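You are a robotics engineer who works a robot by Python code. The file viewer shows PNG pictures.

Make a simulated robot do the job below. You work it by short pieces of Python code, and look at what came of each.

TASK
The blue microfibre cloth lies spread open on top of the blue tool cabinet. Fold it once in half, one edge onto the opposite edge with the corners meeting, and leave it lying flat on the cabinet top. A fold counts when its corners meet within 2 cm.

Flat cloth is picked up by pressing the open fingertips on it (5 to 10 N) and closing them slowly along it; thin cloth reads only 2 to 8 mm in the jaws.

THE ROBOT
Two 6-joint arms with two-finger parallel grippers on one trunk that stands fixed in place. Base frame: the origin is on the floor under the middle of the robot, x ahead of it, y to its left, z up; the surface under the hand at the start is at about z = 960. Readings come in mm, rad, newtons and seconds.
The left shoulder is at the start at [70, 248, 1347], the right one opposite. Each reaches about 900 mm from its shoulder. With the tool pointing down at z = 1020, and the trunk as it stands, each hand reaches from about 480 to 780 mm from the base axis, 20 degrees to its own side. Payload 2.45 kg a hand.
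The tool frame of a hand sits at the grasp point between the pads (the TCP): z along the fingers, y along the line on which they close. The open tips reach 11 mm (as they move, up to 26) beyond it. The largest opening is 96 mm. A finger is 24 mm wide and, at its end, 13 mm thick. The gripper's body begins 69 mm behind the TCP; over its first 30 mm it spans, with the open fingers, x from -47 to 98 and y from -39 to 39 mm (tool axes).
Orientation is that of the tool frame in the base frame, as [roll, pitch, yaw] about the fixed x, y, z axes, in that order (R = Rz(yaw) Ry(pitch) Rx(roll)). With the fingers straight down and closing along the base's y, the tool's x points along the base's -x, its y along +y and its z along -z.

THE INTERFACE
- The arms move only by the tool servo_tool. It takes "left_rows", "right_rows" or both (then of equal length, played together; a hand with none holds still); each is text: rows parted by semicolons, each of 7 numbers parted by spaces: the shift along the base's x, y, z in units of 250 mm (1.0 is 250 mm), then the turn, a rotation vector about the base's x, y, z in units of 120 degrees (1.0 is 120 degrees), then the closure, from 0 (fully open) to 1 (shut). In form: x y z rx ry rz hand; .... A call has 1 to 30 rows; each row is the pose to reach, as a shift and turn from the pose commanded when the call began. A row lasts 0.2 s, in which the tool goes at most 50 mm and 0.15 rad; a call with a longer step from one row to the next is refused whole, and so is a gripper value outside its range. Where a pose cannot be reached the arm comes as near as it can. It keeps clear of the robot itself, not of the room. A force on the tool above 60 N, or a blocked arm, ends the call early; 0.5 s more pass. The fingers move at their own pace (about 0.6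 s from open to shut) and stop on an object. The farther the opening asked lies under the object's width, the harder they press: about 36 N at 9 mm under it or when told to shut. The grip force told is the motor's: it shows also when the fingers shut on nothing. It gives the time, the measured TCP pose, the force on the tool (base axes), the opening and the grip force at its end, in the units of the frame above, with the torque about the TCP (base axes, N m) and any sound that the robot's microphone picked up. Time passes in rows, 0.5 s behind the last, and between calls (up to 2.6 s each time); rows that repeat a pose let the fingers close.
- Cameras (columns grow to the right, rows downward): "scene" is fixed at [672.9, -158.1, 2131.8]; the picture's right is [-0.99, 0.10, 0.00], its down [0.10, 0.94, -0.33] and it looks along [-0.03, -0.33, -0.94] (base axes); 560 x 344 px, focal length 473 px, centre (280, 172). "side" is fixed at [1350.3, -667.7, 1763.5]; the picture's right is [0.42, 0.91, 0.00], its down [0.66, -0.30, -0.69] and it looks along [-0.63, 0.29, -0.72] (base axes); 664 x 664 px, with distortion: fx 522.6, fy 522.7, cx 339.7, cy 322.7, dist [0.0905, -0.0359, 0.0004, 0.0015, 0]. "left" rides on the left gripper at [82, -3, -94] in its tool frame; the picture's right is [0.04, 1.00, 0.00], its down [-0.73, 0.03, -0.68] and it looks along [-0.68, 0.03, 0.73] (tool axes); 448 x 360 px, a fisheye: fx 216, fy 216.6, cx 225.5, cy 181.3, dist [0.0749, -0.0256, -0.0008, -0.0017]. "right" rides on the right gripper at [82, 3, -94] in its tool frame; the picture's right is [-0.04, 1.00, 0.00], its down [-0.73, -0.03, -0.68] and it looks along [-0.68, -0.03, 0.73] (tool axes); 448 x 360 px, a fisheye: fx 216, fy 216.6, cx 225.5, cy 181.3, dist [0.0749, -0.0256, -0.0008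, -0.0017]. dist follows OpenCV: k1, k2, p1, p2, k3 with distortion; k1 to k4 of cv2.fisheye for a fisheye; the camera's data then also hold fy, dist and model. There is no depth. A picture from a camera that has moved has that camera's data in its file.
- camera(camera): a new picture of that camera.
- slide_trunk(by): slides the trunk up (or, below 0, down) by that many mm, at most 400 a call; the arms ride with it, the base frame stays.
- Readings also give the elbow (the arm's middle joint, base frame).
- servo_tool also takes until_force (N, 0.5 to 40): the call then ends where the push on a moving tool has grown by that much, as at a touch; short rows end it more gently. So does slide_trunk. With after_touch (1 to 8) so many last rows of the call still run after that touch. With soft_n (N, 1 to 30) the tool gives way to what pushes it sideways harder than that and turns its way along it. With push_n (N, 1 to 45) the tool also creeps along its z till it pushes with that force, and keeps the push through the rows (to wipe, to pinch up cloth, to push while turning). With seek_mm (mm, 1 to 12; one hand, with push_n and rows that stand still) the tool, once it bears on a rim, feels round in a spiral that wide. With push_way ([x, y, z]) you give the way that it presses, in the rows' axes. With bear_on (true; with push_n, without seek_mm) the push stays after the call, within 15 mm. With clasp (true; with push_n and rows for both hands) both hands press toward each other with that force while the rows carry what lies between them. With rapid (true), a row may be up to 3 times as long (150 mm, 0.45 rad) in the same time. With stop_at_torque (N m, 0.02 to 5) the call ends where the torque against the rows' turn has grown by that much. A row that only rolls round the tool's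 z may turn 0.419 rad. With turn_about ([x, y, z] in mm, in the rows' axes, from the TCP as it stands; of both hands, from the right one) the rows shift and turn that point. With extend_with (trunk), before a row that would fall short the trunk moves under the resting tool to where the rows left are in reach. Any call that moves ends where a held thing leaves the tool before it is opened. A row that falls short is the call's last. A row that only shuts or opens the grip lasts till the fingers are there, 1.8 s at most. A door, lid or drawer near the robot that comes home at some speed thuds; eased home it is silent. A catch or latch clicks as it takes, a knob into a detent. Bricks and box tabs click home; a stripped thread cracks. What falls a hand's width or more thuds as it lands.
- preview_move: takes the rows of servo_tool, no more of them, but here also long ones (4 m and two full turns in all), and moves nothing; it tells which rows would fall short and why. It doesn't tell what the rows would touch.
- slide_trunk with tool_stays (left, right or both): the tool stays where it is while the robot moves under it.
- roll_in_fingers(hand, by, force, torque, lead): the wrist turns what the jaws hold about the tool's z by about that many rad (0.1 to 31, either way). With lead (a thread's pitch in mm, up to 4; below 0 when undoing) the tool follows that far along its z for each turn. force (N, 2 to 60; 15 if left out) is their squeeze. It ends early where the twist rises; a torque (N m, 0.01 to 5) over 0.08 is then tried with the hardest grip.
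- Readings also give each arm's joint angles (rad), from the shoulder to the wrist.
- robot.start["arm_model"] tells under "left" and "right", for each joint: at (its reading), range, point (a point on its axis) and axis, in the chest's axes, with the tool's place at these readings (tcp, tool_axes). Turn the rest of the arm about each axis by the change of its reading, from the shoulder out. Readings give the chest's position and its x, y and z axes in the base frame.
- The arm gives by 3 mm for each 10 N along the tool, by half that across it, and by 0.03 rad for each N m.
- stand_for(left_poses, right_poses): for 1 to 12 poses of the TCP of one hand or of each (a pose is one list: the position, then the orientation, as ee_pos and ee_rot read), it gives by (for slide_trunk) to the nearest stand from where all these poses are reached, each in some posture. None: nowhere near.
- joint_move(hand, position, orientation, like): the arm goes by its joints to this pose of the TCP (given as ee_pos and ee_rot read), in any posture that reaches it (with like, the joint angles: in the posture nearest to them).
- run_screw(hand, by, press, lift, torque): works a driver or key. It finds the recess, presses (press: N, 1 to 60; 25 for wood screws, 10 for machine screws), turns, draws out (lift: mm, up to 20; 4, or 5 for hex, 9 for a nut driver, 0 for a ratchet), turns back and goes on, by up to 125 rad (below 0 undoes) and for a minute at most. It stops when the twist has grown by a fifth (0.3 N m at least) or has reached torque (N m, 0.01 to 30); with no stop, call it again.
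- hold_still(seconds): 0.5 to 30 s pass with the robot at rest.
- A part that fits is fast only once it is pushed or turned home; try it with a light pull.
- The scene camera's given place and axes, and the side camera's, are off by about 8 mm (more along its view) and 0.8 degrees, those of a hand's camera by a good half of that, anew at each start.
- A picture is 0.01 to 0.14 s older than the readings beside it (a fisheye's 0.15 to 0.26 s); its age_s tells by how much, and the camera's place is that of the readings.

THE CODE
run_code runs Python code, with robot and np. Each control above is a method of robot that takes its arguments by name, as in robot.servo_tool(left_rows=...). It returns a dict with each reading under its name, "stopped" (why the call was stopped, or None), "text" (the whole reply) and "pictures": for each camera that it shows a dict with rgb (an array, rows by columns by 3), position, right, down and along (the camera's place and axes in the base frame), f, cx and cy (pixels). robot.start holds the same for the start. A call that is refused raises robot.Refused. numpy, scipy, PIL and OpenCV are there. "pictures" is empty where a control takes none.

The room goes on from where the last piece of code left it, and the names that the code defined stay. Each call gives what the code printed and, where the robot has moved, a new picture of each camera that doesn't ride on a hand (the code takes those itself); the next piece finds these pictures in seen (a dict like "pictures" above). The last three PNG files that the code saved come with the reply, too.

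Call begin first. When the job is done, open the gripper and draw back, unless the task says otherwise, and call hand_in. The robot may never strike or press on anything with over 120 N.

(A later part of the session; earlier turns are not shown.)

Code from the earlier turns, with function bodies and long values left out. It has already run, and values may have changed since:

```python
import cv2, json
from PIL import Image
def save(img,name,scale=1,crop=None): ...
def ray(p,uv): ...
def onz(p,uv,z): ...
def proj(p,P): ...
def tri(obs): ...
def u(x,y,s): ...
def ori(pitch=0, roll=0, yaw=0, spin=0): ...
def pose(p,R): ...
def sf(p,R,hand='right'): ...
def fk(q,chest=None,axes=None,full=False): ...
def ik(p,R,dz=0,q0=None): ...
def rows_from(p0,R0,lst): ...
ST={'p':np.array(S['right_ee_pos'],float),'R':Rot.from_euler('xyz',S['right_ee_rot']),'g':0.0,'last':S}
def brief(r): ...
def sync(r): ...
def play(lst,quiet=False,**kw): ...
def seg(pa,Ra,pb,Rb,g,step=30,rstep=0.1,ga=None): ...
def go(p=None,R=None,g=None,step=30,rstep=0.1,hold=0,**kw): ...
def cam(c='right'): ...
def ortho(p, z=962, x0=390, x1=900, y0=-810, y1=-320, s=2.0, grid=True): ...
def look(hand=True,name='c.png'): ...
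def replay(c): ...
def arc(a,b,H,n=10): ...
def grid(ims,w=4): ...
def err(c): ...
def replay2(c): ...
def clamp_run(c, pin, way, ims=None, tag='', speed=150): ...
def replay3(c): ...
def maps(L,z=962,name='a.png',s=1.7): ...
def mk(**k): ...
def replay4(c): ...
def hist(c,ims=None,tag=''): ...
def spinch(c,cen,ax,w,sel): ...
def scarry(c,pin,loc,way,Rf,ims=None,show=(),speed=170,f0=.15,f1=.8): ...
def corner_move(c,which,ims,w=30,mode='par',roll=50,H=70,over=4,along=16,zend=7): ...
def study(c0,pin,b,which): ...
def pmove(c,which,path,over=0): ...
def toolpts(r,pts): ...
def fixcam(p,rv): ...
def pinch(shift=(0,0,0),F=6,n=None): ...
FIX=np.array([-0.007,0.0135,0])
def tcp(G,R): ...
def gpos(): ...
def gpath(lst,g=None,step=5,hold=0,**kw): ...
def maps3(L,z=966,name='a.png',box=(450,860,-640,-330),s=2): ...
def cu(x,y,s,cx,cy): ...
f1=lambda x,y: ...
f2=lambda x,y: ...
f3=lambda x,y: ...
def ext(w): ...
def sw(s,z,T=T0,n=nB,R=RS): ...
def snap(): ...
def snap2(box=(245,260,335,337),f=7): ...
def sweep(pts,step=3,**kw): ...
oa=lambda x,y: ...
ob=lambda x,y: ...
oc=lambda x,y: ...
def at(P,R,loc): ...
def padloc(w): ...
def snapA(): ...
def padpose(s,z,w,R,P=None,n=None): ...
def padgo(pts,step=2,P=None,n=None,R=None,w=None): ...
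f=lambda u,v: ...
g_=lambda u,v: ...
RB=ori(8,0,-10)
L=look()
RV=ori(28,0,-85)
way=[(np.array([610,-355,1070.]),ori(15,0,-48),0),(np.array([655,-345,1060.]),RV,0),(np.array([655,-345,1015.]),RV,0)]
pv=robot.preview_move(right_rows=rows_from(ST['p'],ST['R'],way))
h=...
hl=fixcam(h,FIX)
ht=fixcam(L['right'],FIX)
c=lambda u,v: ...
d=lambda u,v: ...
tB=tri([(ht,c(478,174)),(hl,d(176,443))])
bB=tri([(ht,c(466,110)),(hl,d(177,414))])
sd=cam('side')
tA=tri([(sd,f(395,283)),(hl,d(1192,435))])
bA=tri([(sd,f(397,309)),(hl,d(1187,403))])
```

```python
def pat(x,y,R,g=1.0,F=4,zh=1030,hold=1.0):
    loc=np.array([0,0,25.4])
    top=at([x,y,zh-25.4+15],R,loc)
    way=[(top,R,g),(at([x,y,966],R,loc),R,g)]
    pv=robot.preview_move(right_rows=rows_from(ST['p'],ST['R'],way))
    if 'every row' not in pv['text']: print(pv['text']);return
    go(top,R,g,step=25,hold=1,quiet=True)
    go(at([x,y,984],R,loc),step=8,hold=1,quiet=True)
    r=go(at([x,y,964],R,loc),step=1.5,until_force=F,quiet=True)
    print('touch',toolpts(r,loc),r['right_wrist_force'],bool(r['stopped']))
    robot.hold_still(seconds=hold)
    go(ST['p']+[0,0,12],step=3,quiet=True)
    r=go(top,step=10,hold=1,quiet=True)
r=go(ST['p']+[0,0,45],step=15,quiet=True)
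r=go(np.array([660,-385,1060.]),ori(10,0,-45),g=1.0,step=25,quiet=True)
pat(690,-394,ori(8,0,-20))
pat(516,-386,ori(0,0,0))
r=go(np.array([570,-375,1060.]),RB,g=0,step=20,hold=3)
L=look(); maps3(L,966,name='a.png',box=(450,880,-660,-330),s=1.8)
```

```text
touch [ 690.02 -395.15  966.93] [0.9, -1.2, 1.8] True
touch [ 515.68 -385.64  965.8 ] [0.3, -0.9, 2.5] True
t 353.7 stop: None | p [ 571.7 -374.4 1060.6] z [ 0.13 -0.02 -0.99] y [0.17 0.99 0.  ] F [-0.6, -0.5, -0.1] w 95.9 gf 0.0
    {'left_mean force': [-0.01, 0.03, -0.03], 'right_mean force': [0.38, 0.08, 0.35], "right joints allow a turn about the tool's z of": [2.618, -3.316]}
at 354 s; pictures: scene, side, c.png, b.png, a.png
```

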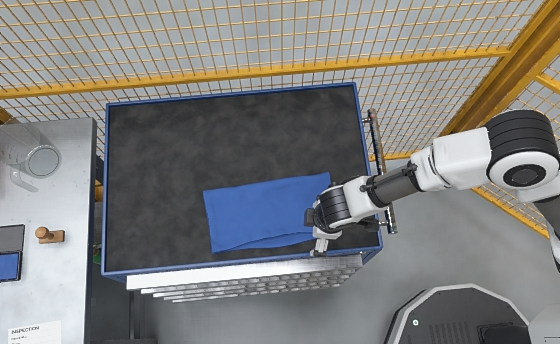

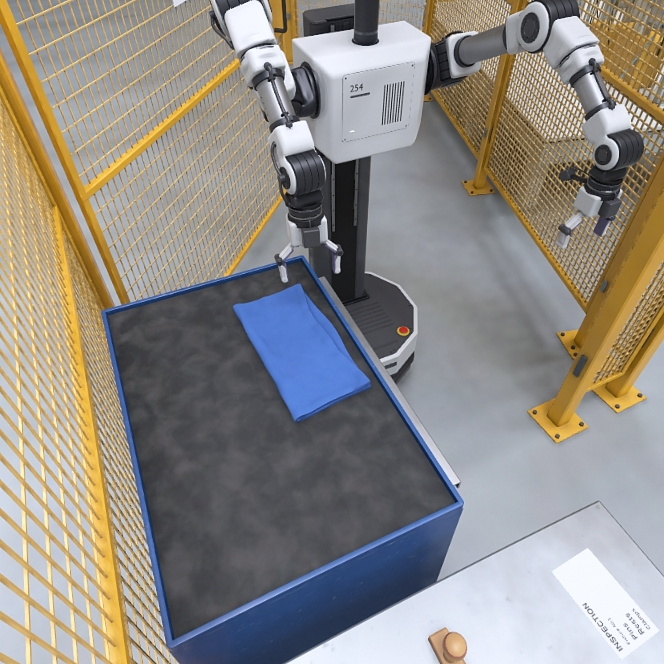

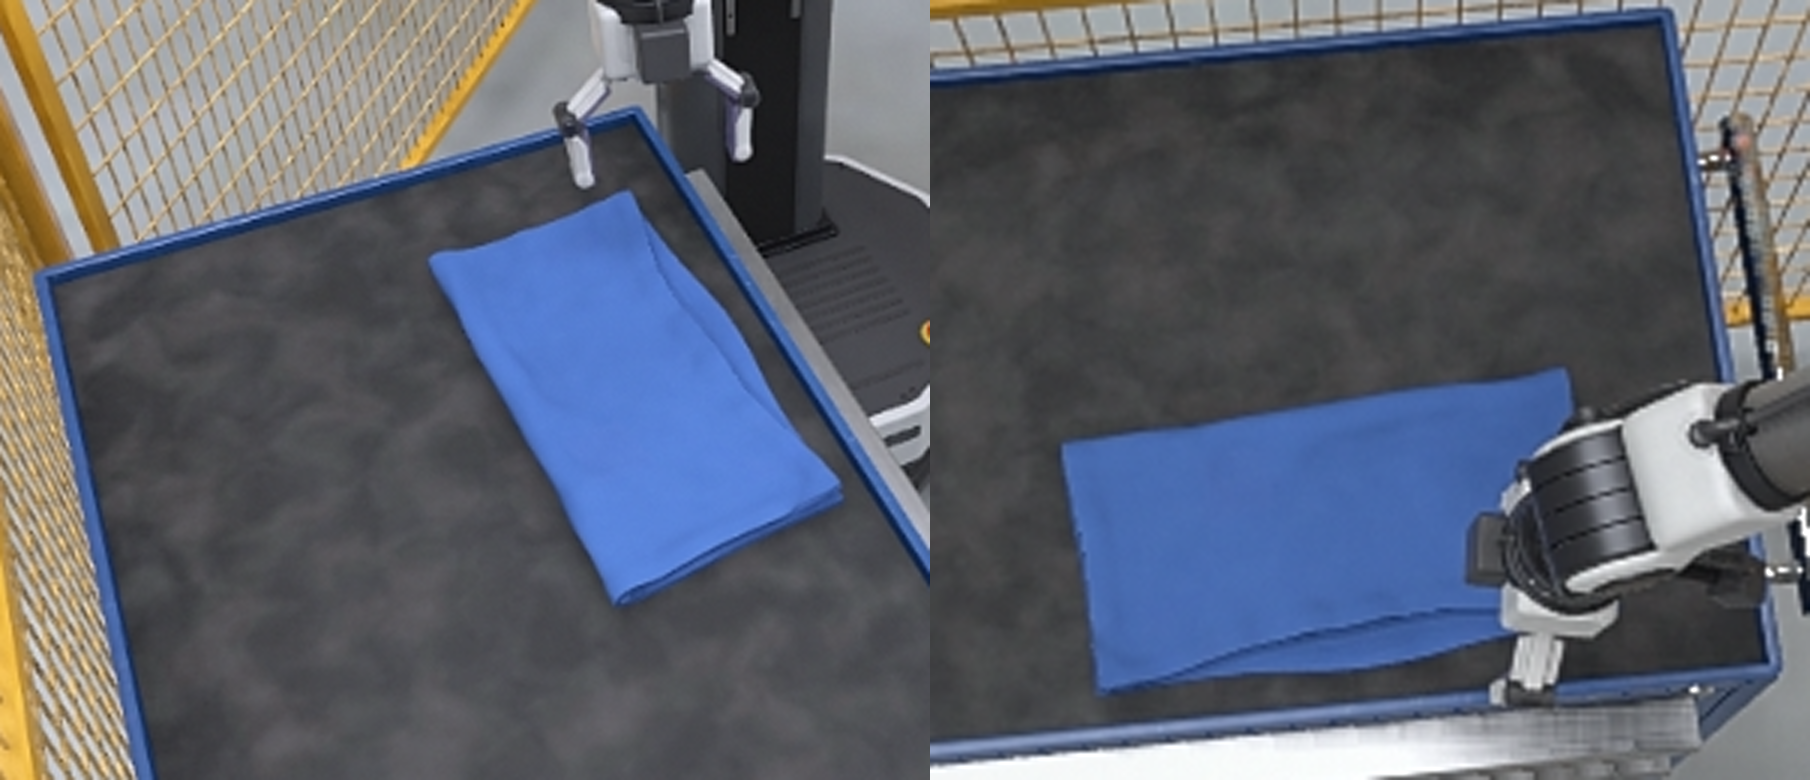

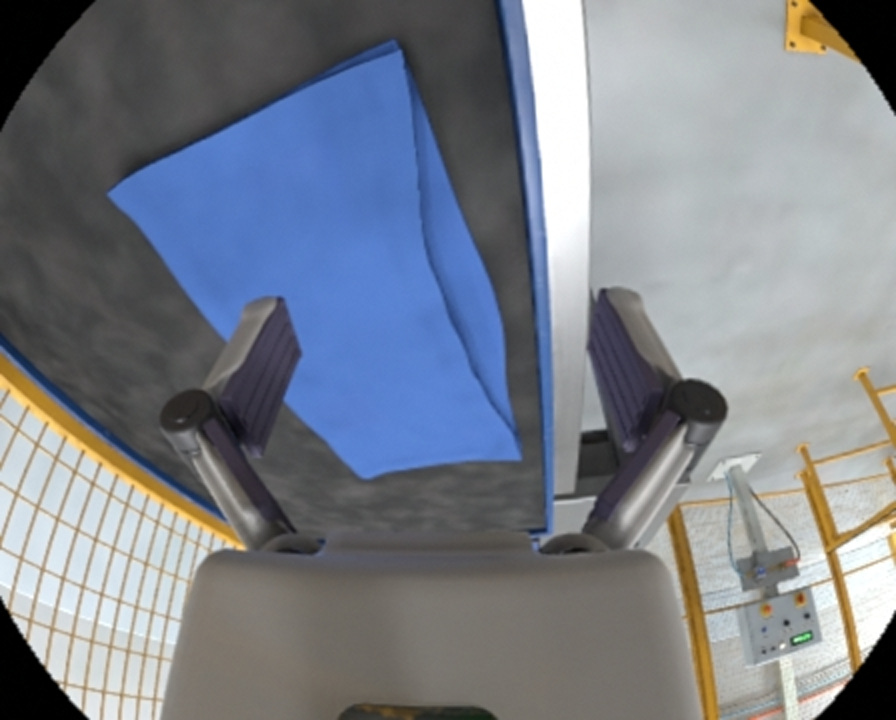

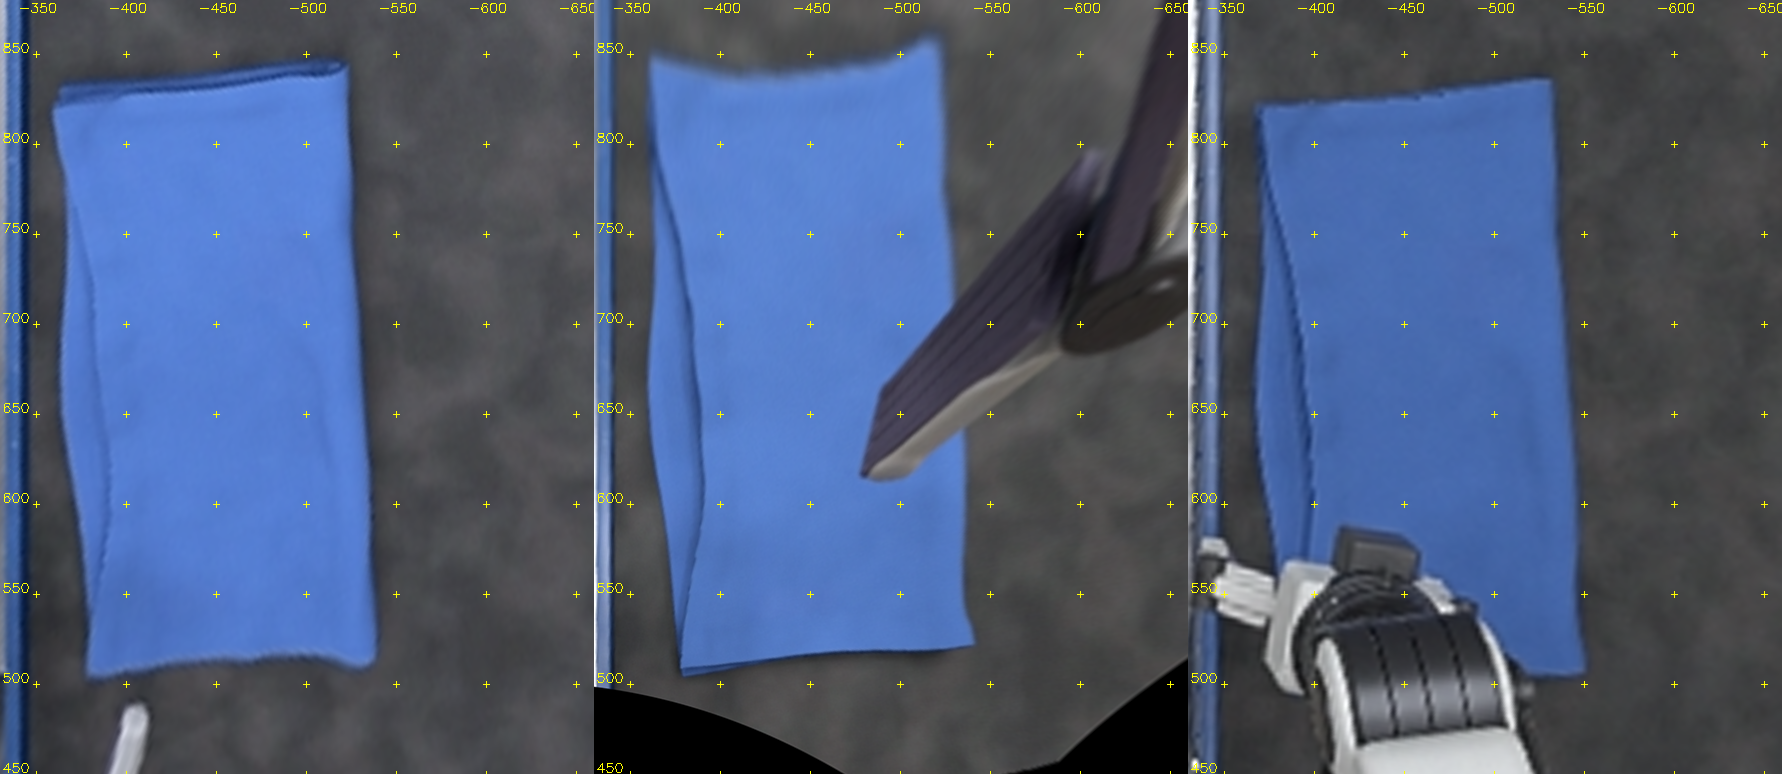

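```python
r=go(g=1.0,hold=3,quiet=True)
pat(600,-520,ori(2,0,0),zh=1020)
pat(645,-517,ori(5,0,0),zh=1020)
pat(690,-514,ori(8,0,0),zh=1020)
def lowview():
    go(ST['p']*[1,1,0]+[0,0,1065],step=20,quiet=True)
    go(np.array([640,-400,1070.]),ori(15,0,-48),g=0,step=25,quiet=True)
    go(np.array([655,-345,1060.]),RV,step=25,quiet=True)
    go(np.array([655,-345,1015.]),RV,step=12,hold=3)
    return cam()
h2=lowview()
L=look(hand=False)
save(h2['rgb'],'b.png',3)
kk=dict(x0=450,x1=880,y0=-700,y1=-330,s=2)
Image.fromarray(np.hstack([ortho(fixcam(h,FIX),961,**kk),ortho(fixcam(h2,FIX),961,**kk)])).save('a.png')
```

```text
touch [ 600.91 -518.09  965.72] [-0.8, -0.8, 2.5] True
touch [ 645.26 -518.16  966.49] [1.2, 0.5, 2.4] False
touch [ 689.99 -516.41  966.23] [0.1, -0.8, 1.8] True
t 391.3 stop: None | p [ 654.2 -342.2 1016.4] z [ 0.04 -0.47 -0.88] y [1.   0.09 0.  ] F [-0.5, 0.0, -0.4] w 95.7 gf 0.1
    {'left_mean force': [-0.26, 0.35, -0.02], 'right_mean force': [0.02, -0.36, -0.32], "right joints allow a turn about the tool's z of": [1.047, -4.887]}
at 391 s; pictures: scene, side, c.png, b.png, a.png
```

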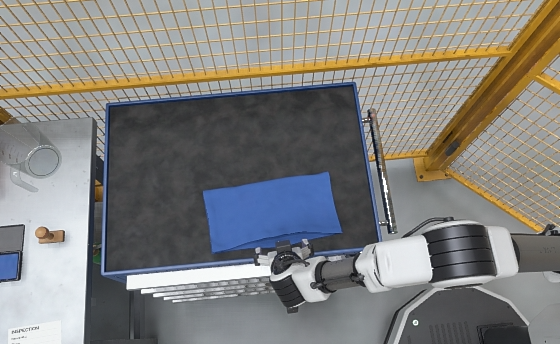

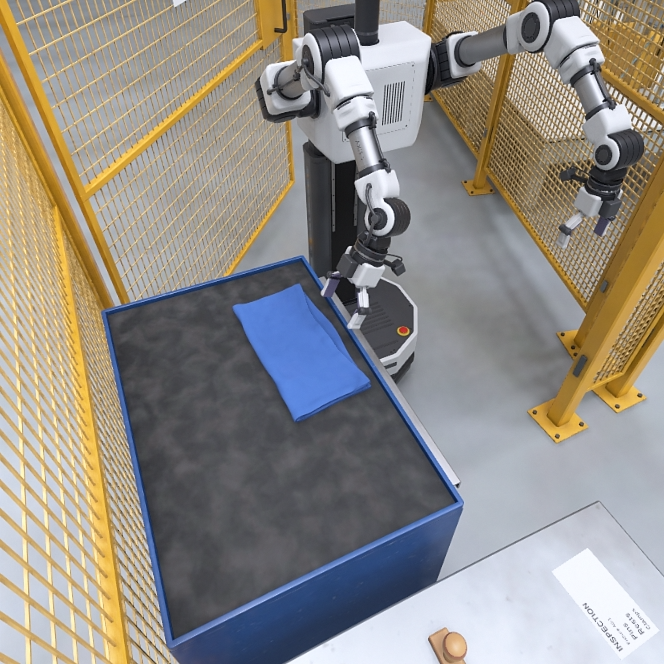

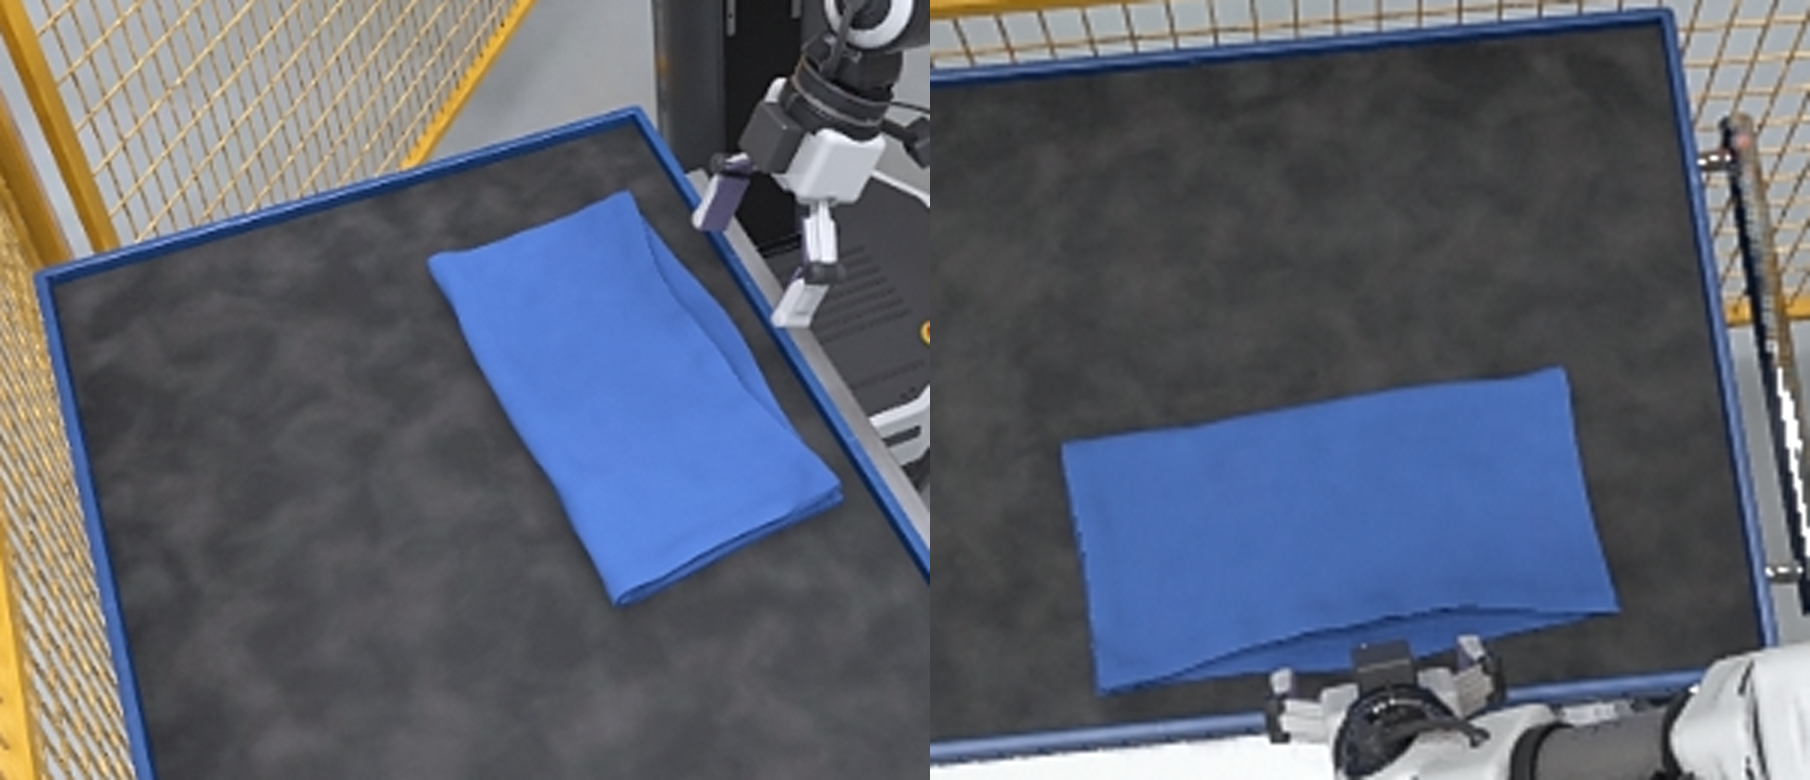

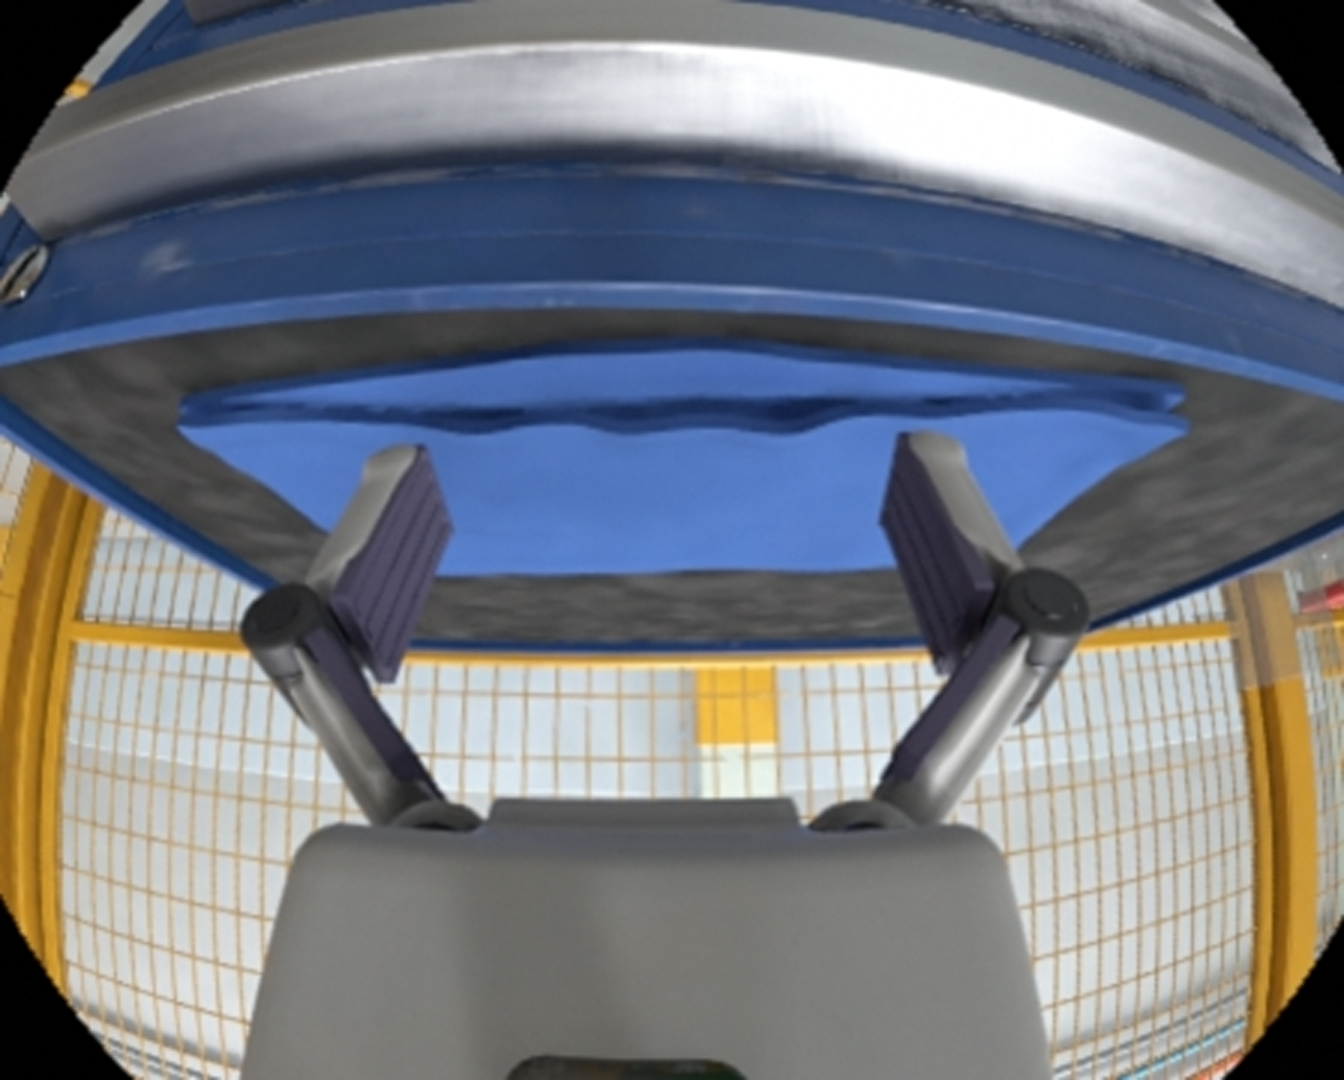

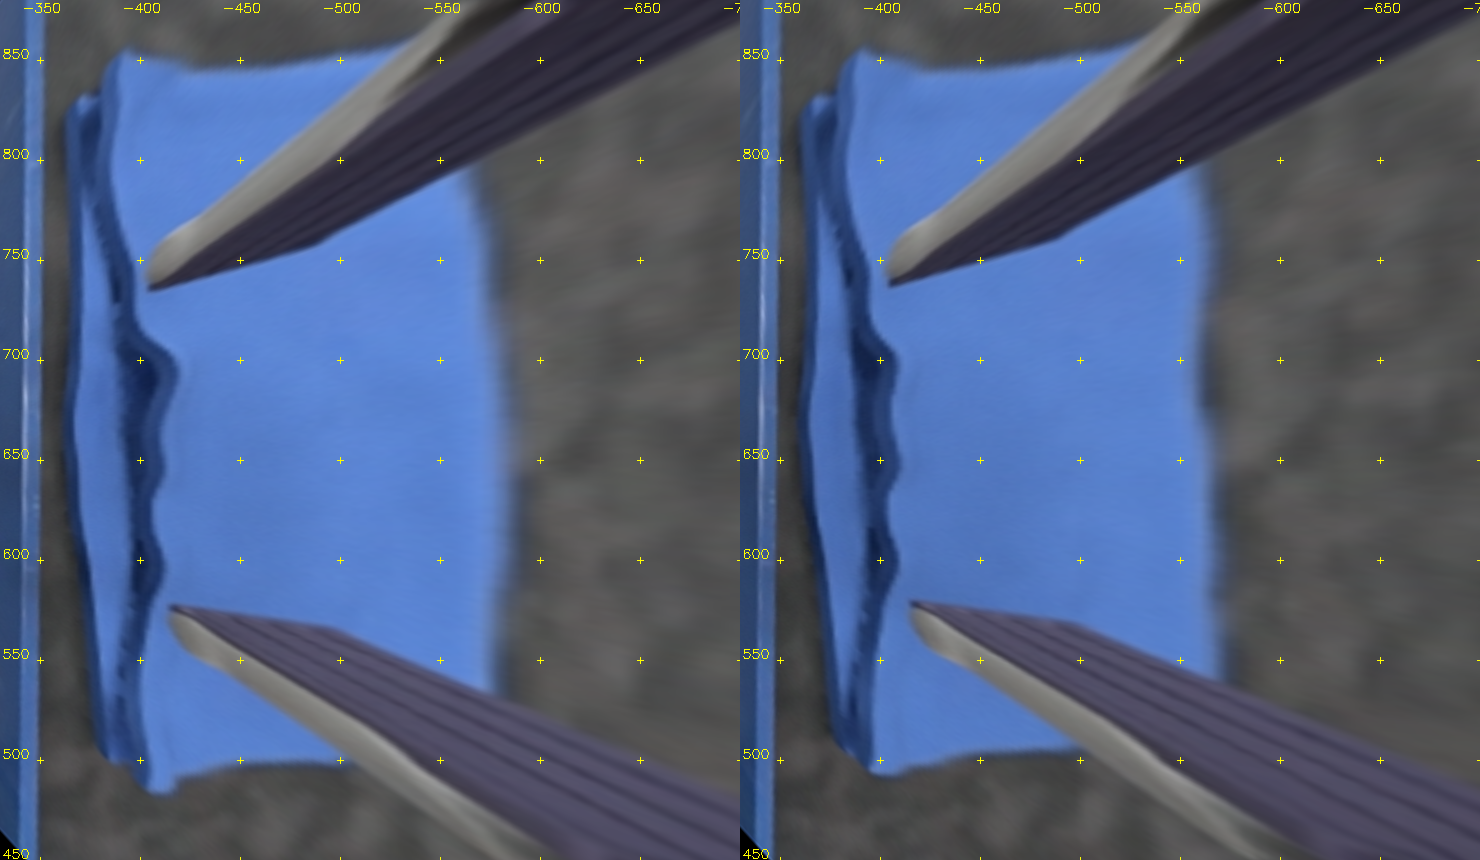

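```python
r=go(ST['p']+[0,0,50],step=15,quiet=True)
r=go(np.array([610,-430,1065.]),ori(10,0,-40),g=1.0,step=25,quiet=True)
pat(532,-524,ori(0,0,0),zh=1020)
pat(566,-523,ori(0,0,0),zh=1020)
pat(750,-512,ori(17,0,-10),zh=1020)
pat(815,-512,ori(31,0,-12),zh=1020)
L=look(hand=False)
pat(823,-375,ori(27,0,-35),F=7,zh=1020,hold=3)
r=go(ST['p']+[0,0,5],hold=2)
save(snapA(),'a.png',1)
L=look()
```

```text
touch [ 531.7  -522.81  966.7 ] [0.2, 0.5, 4.5] False
touch [ 567.05 -522.11  967.8 ] [0.0, -0.2, 1.8] True
touch [ 748.23 -509.57  969.88] [0.8, -0.1, 1.7] True
touch [ 814.73 -514.    971.3 ] [-0.1, -0.8, 2.1] True
touch [ 825.3  -375.12  969.02] [0.8, -0.6, 3.5] True
t 445.9 stop: None | p [ 812.5 -367.8 1035.3] z [ 0.37 -0.26 -0.89] y [ 0.57  0.82 -0.  ] F [0.7, -0.3, 0.5] w 0.1 gf 28.8
    {'left_mean force': [-0.39, 0.18, -0.42], 'right_mean force': [-0.22, 0.28, 0.14], "right joints allow a turn about the tool's z of": [2.269, -3.665]}
at 446 s; pictures: scene, side, a.png, c.png, b.png
```

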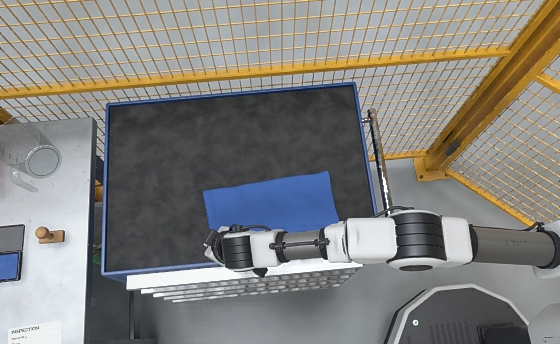

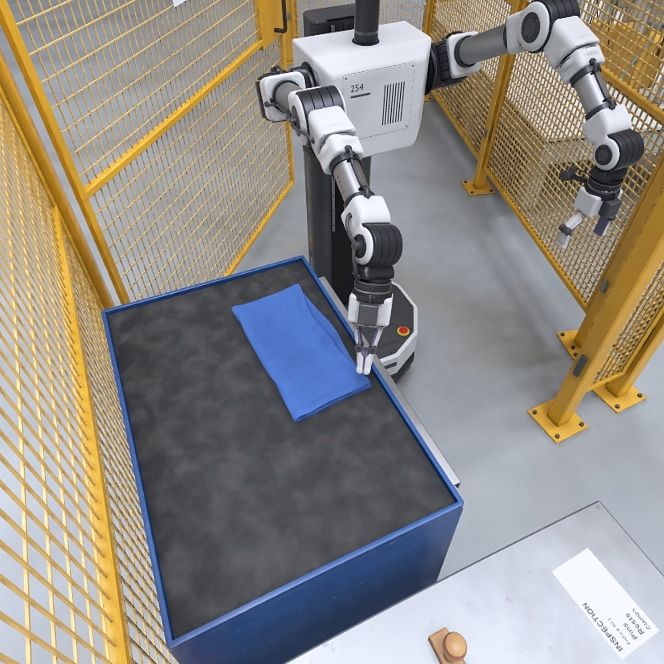

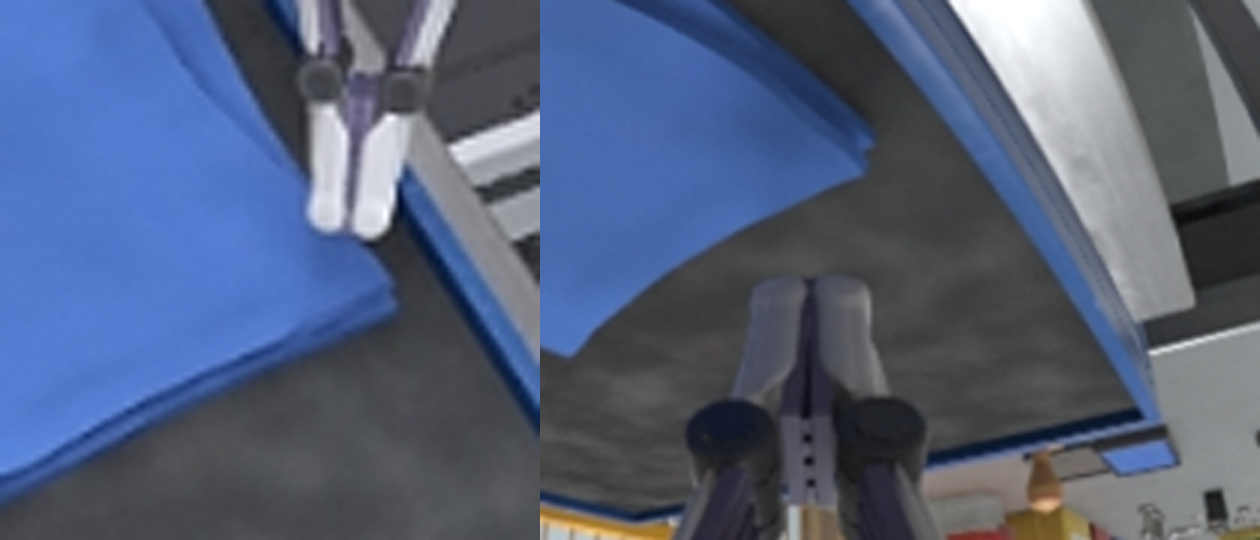

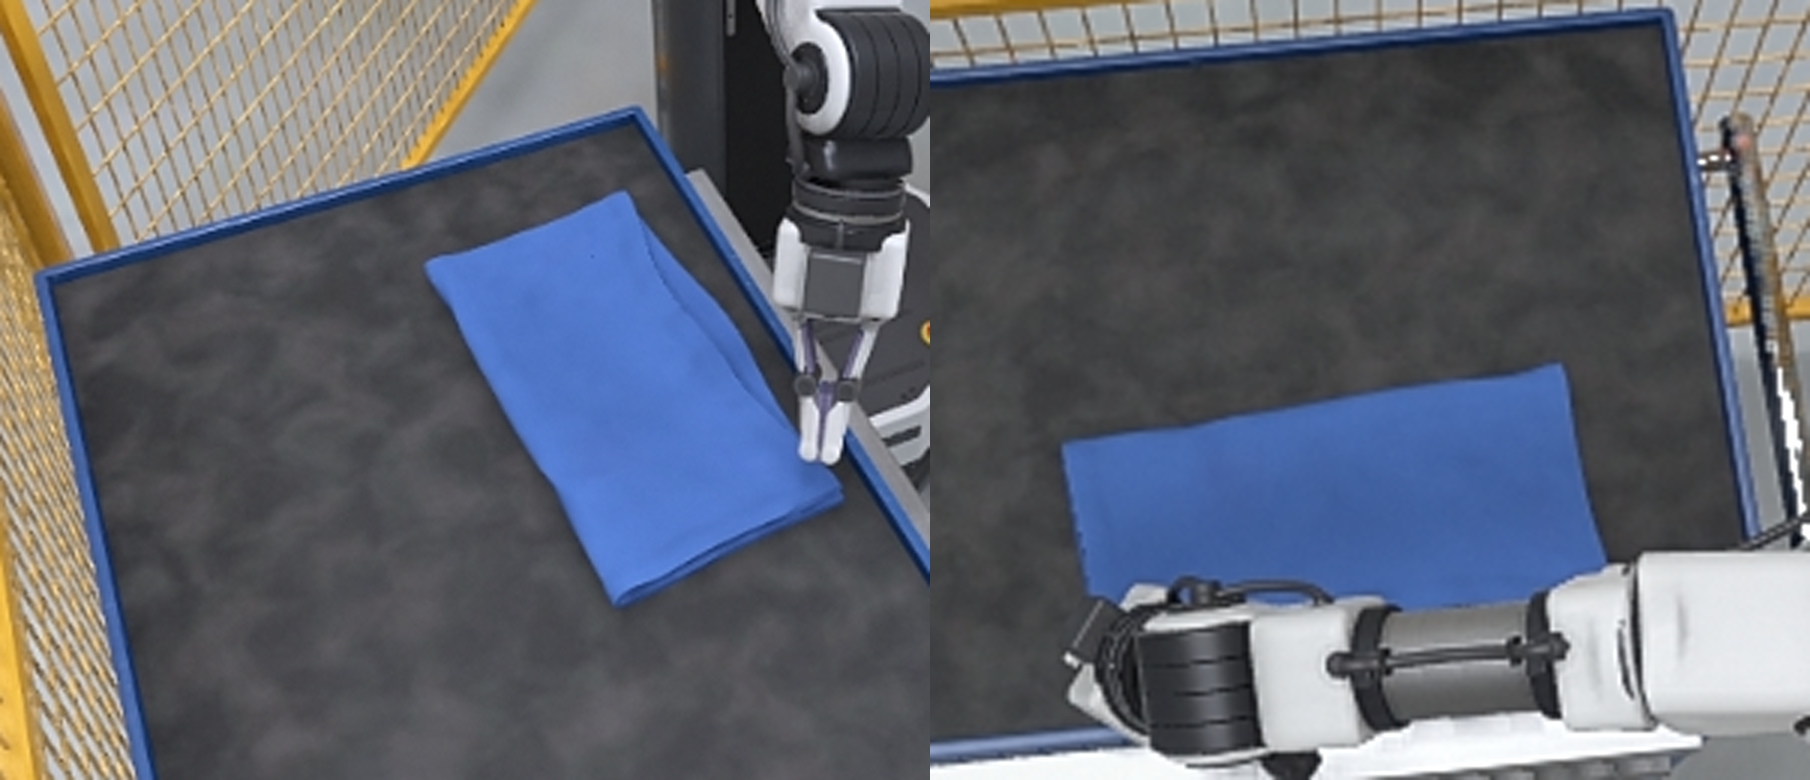

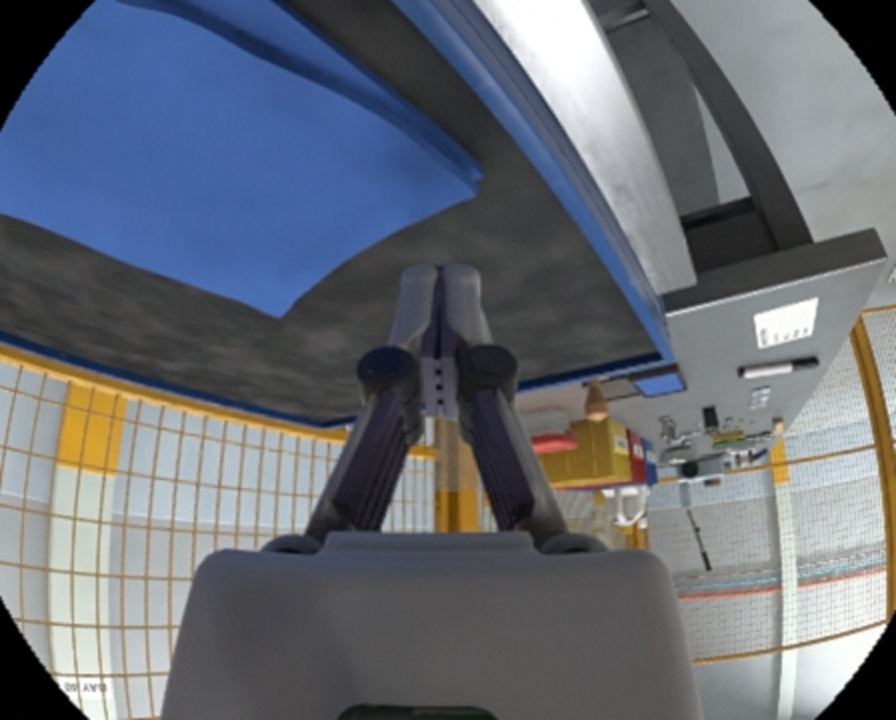

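```python
r=go(ST['p']+[-20,0,30],step=15,quiet=True)
h3=lowview()
r=go(ST['p']+[0,0,70],step=15,quiet=True)
way=[(np.array([630,-200,1130.]),ori(10,0,-40),0)]
pv=robot.preview_move(right_rows=rows_from(ST['p'],ST['R'],way));print(pv['text'][:300])
if 'every row' in pv['text']: r=go(way[0][0],way[0][1],g=0,step=25,hold=2)
r=robot.hold_still(seconds=4);print(r['left_gripper_width'],r['right_gripper_width'],r['left_ee_pos'],r['right_ee_pos'])
L=look(hand=False)
save(h3['rgb'],'b.png',3,crop=(30,90,430,220))
maps3(L,966,name='a.png',box=(450,880,-620,-330),s=2.2)
```

```text
t 453.6 stop: None | p [ 652.8 -346.6 1015.3] z [ 0.05 -0.47 -0.88] y [1.   0.09 0.01] F [0.3, 0.1, 0.0] w 96.0 gf 0.1
    {'left_mean force': [0.1, -0.05, -0.03], 'right_mean force': [-0.18, -0.27, -0.24], "right joints allow a turn about the tool's z of": [1.047, -4.887]}
every row is in reach
t 457.4 stop: None | p [ 627.3 -198.4 1130.1] z [ 0.13 -0.11 -0.99] y [ 0.64  0.76 -0.  ] F [-0.5, -0.6, 0.1] w 96.0 gf 0.0
    {'left_mean force': [0.38, 0.11, 0.24], 'right_mean force': [-0.15, -0.03, 0.34], "right joints allow a turn about the tool's z of": [2.094, -3.665]}
95.8 96.0 [679.8, 248.7, 1023.4] [627.7, -198.1, 1130.3]
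at 461 s; pictures: scene, side, c.png, b.png, a.png
```

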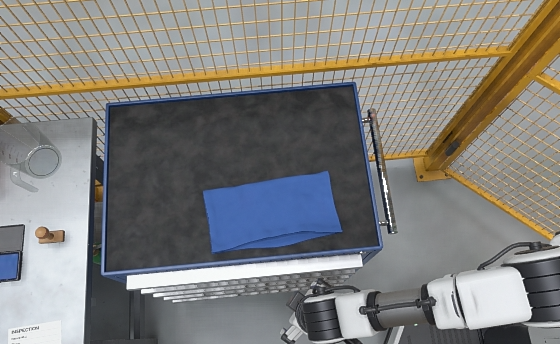

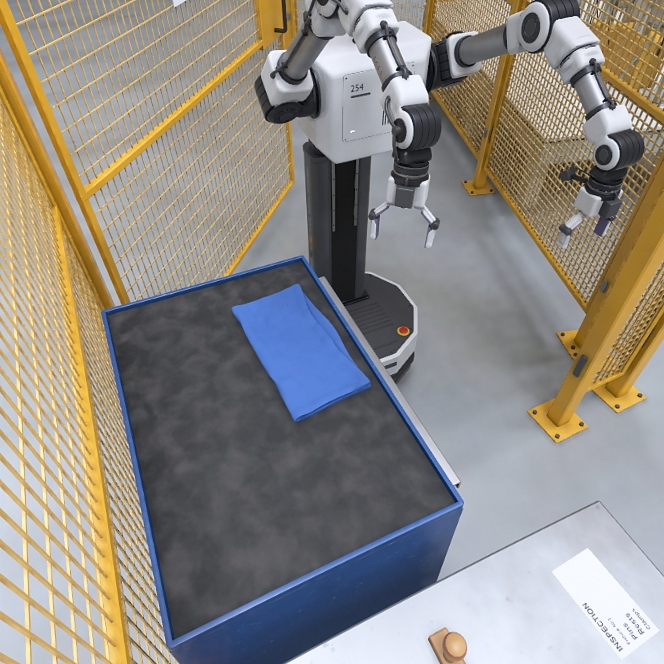

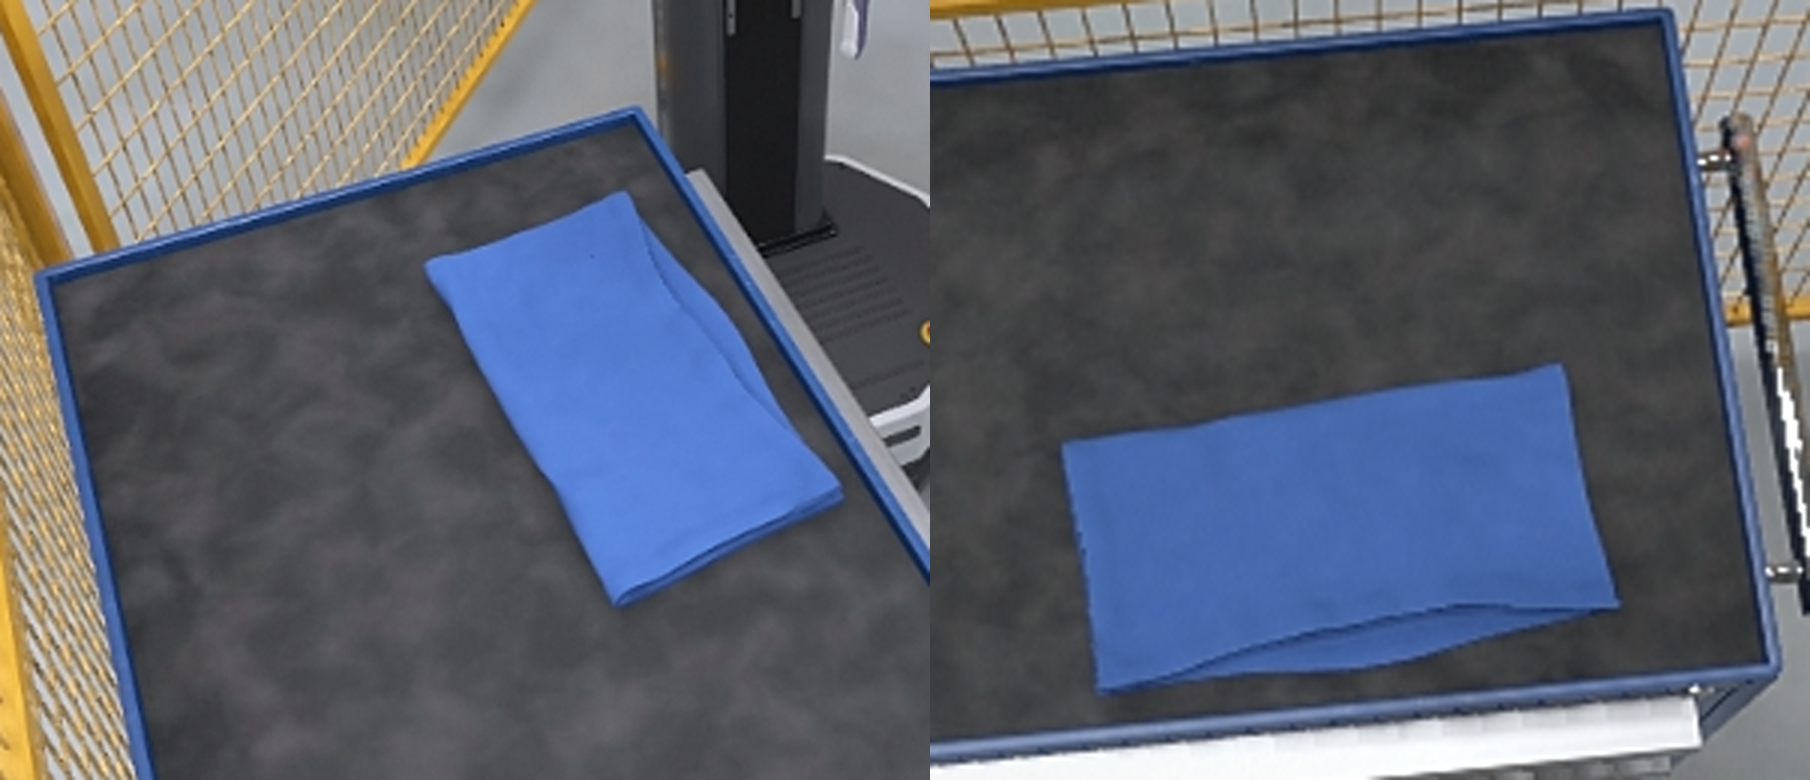

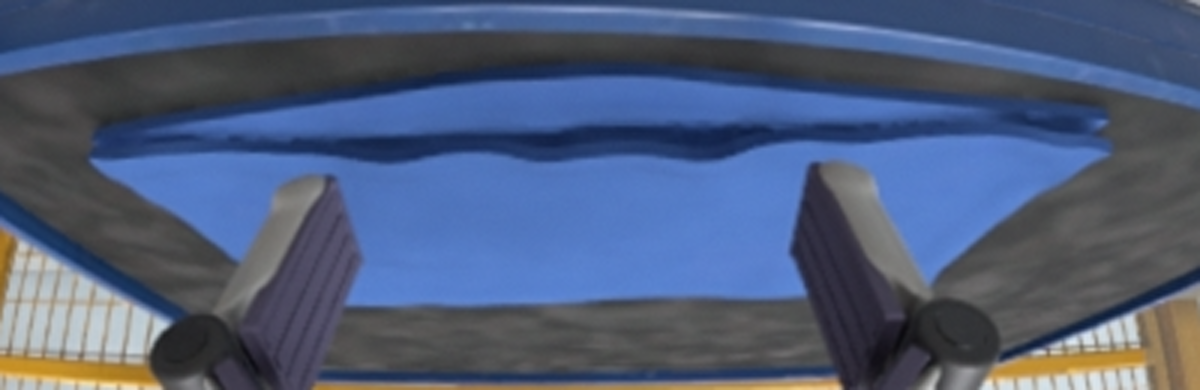

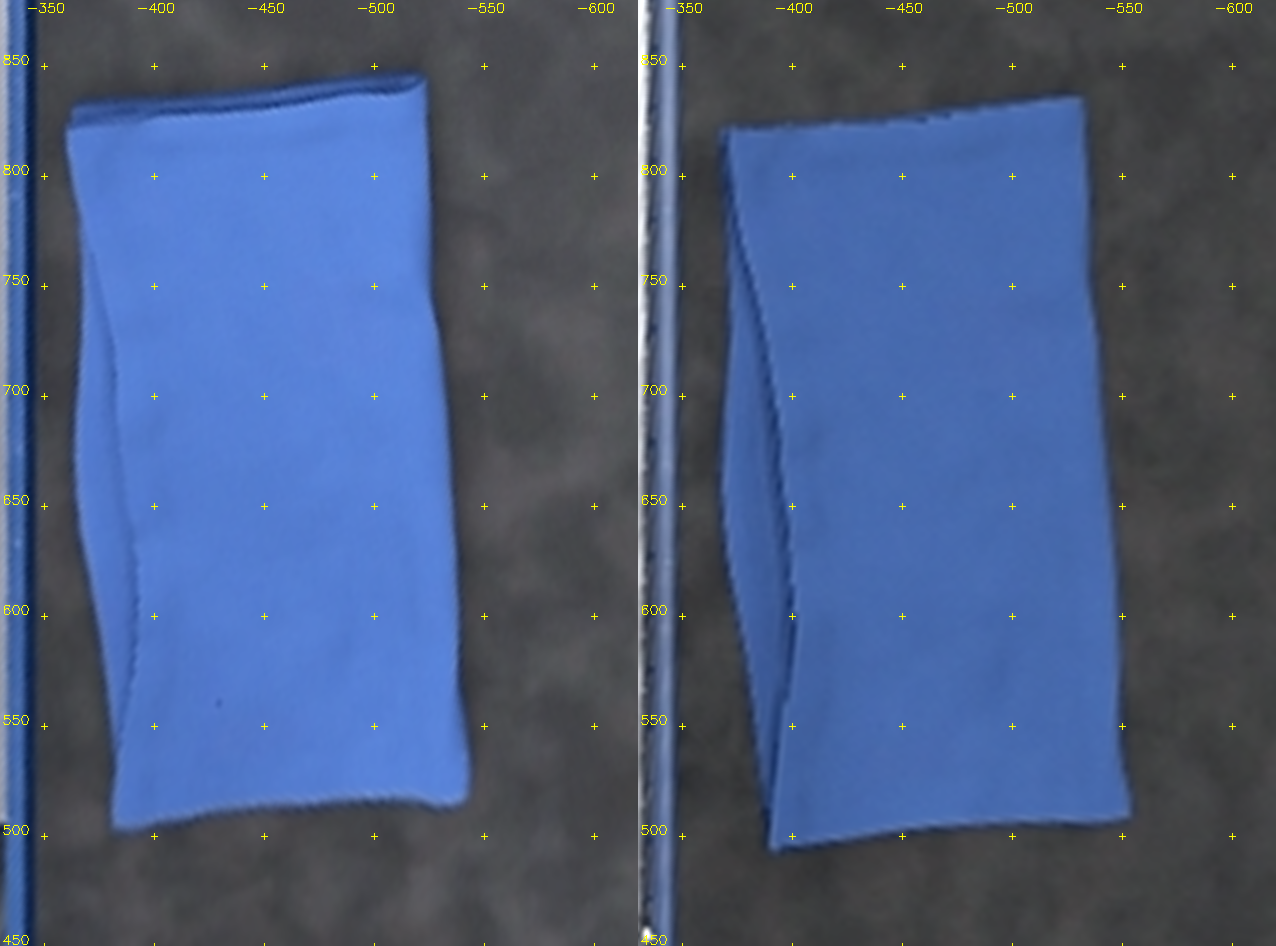

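Request:
hand_in()

```text
Handed in.
```

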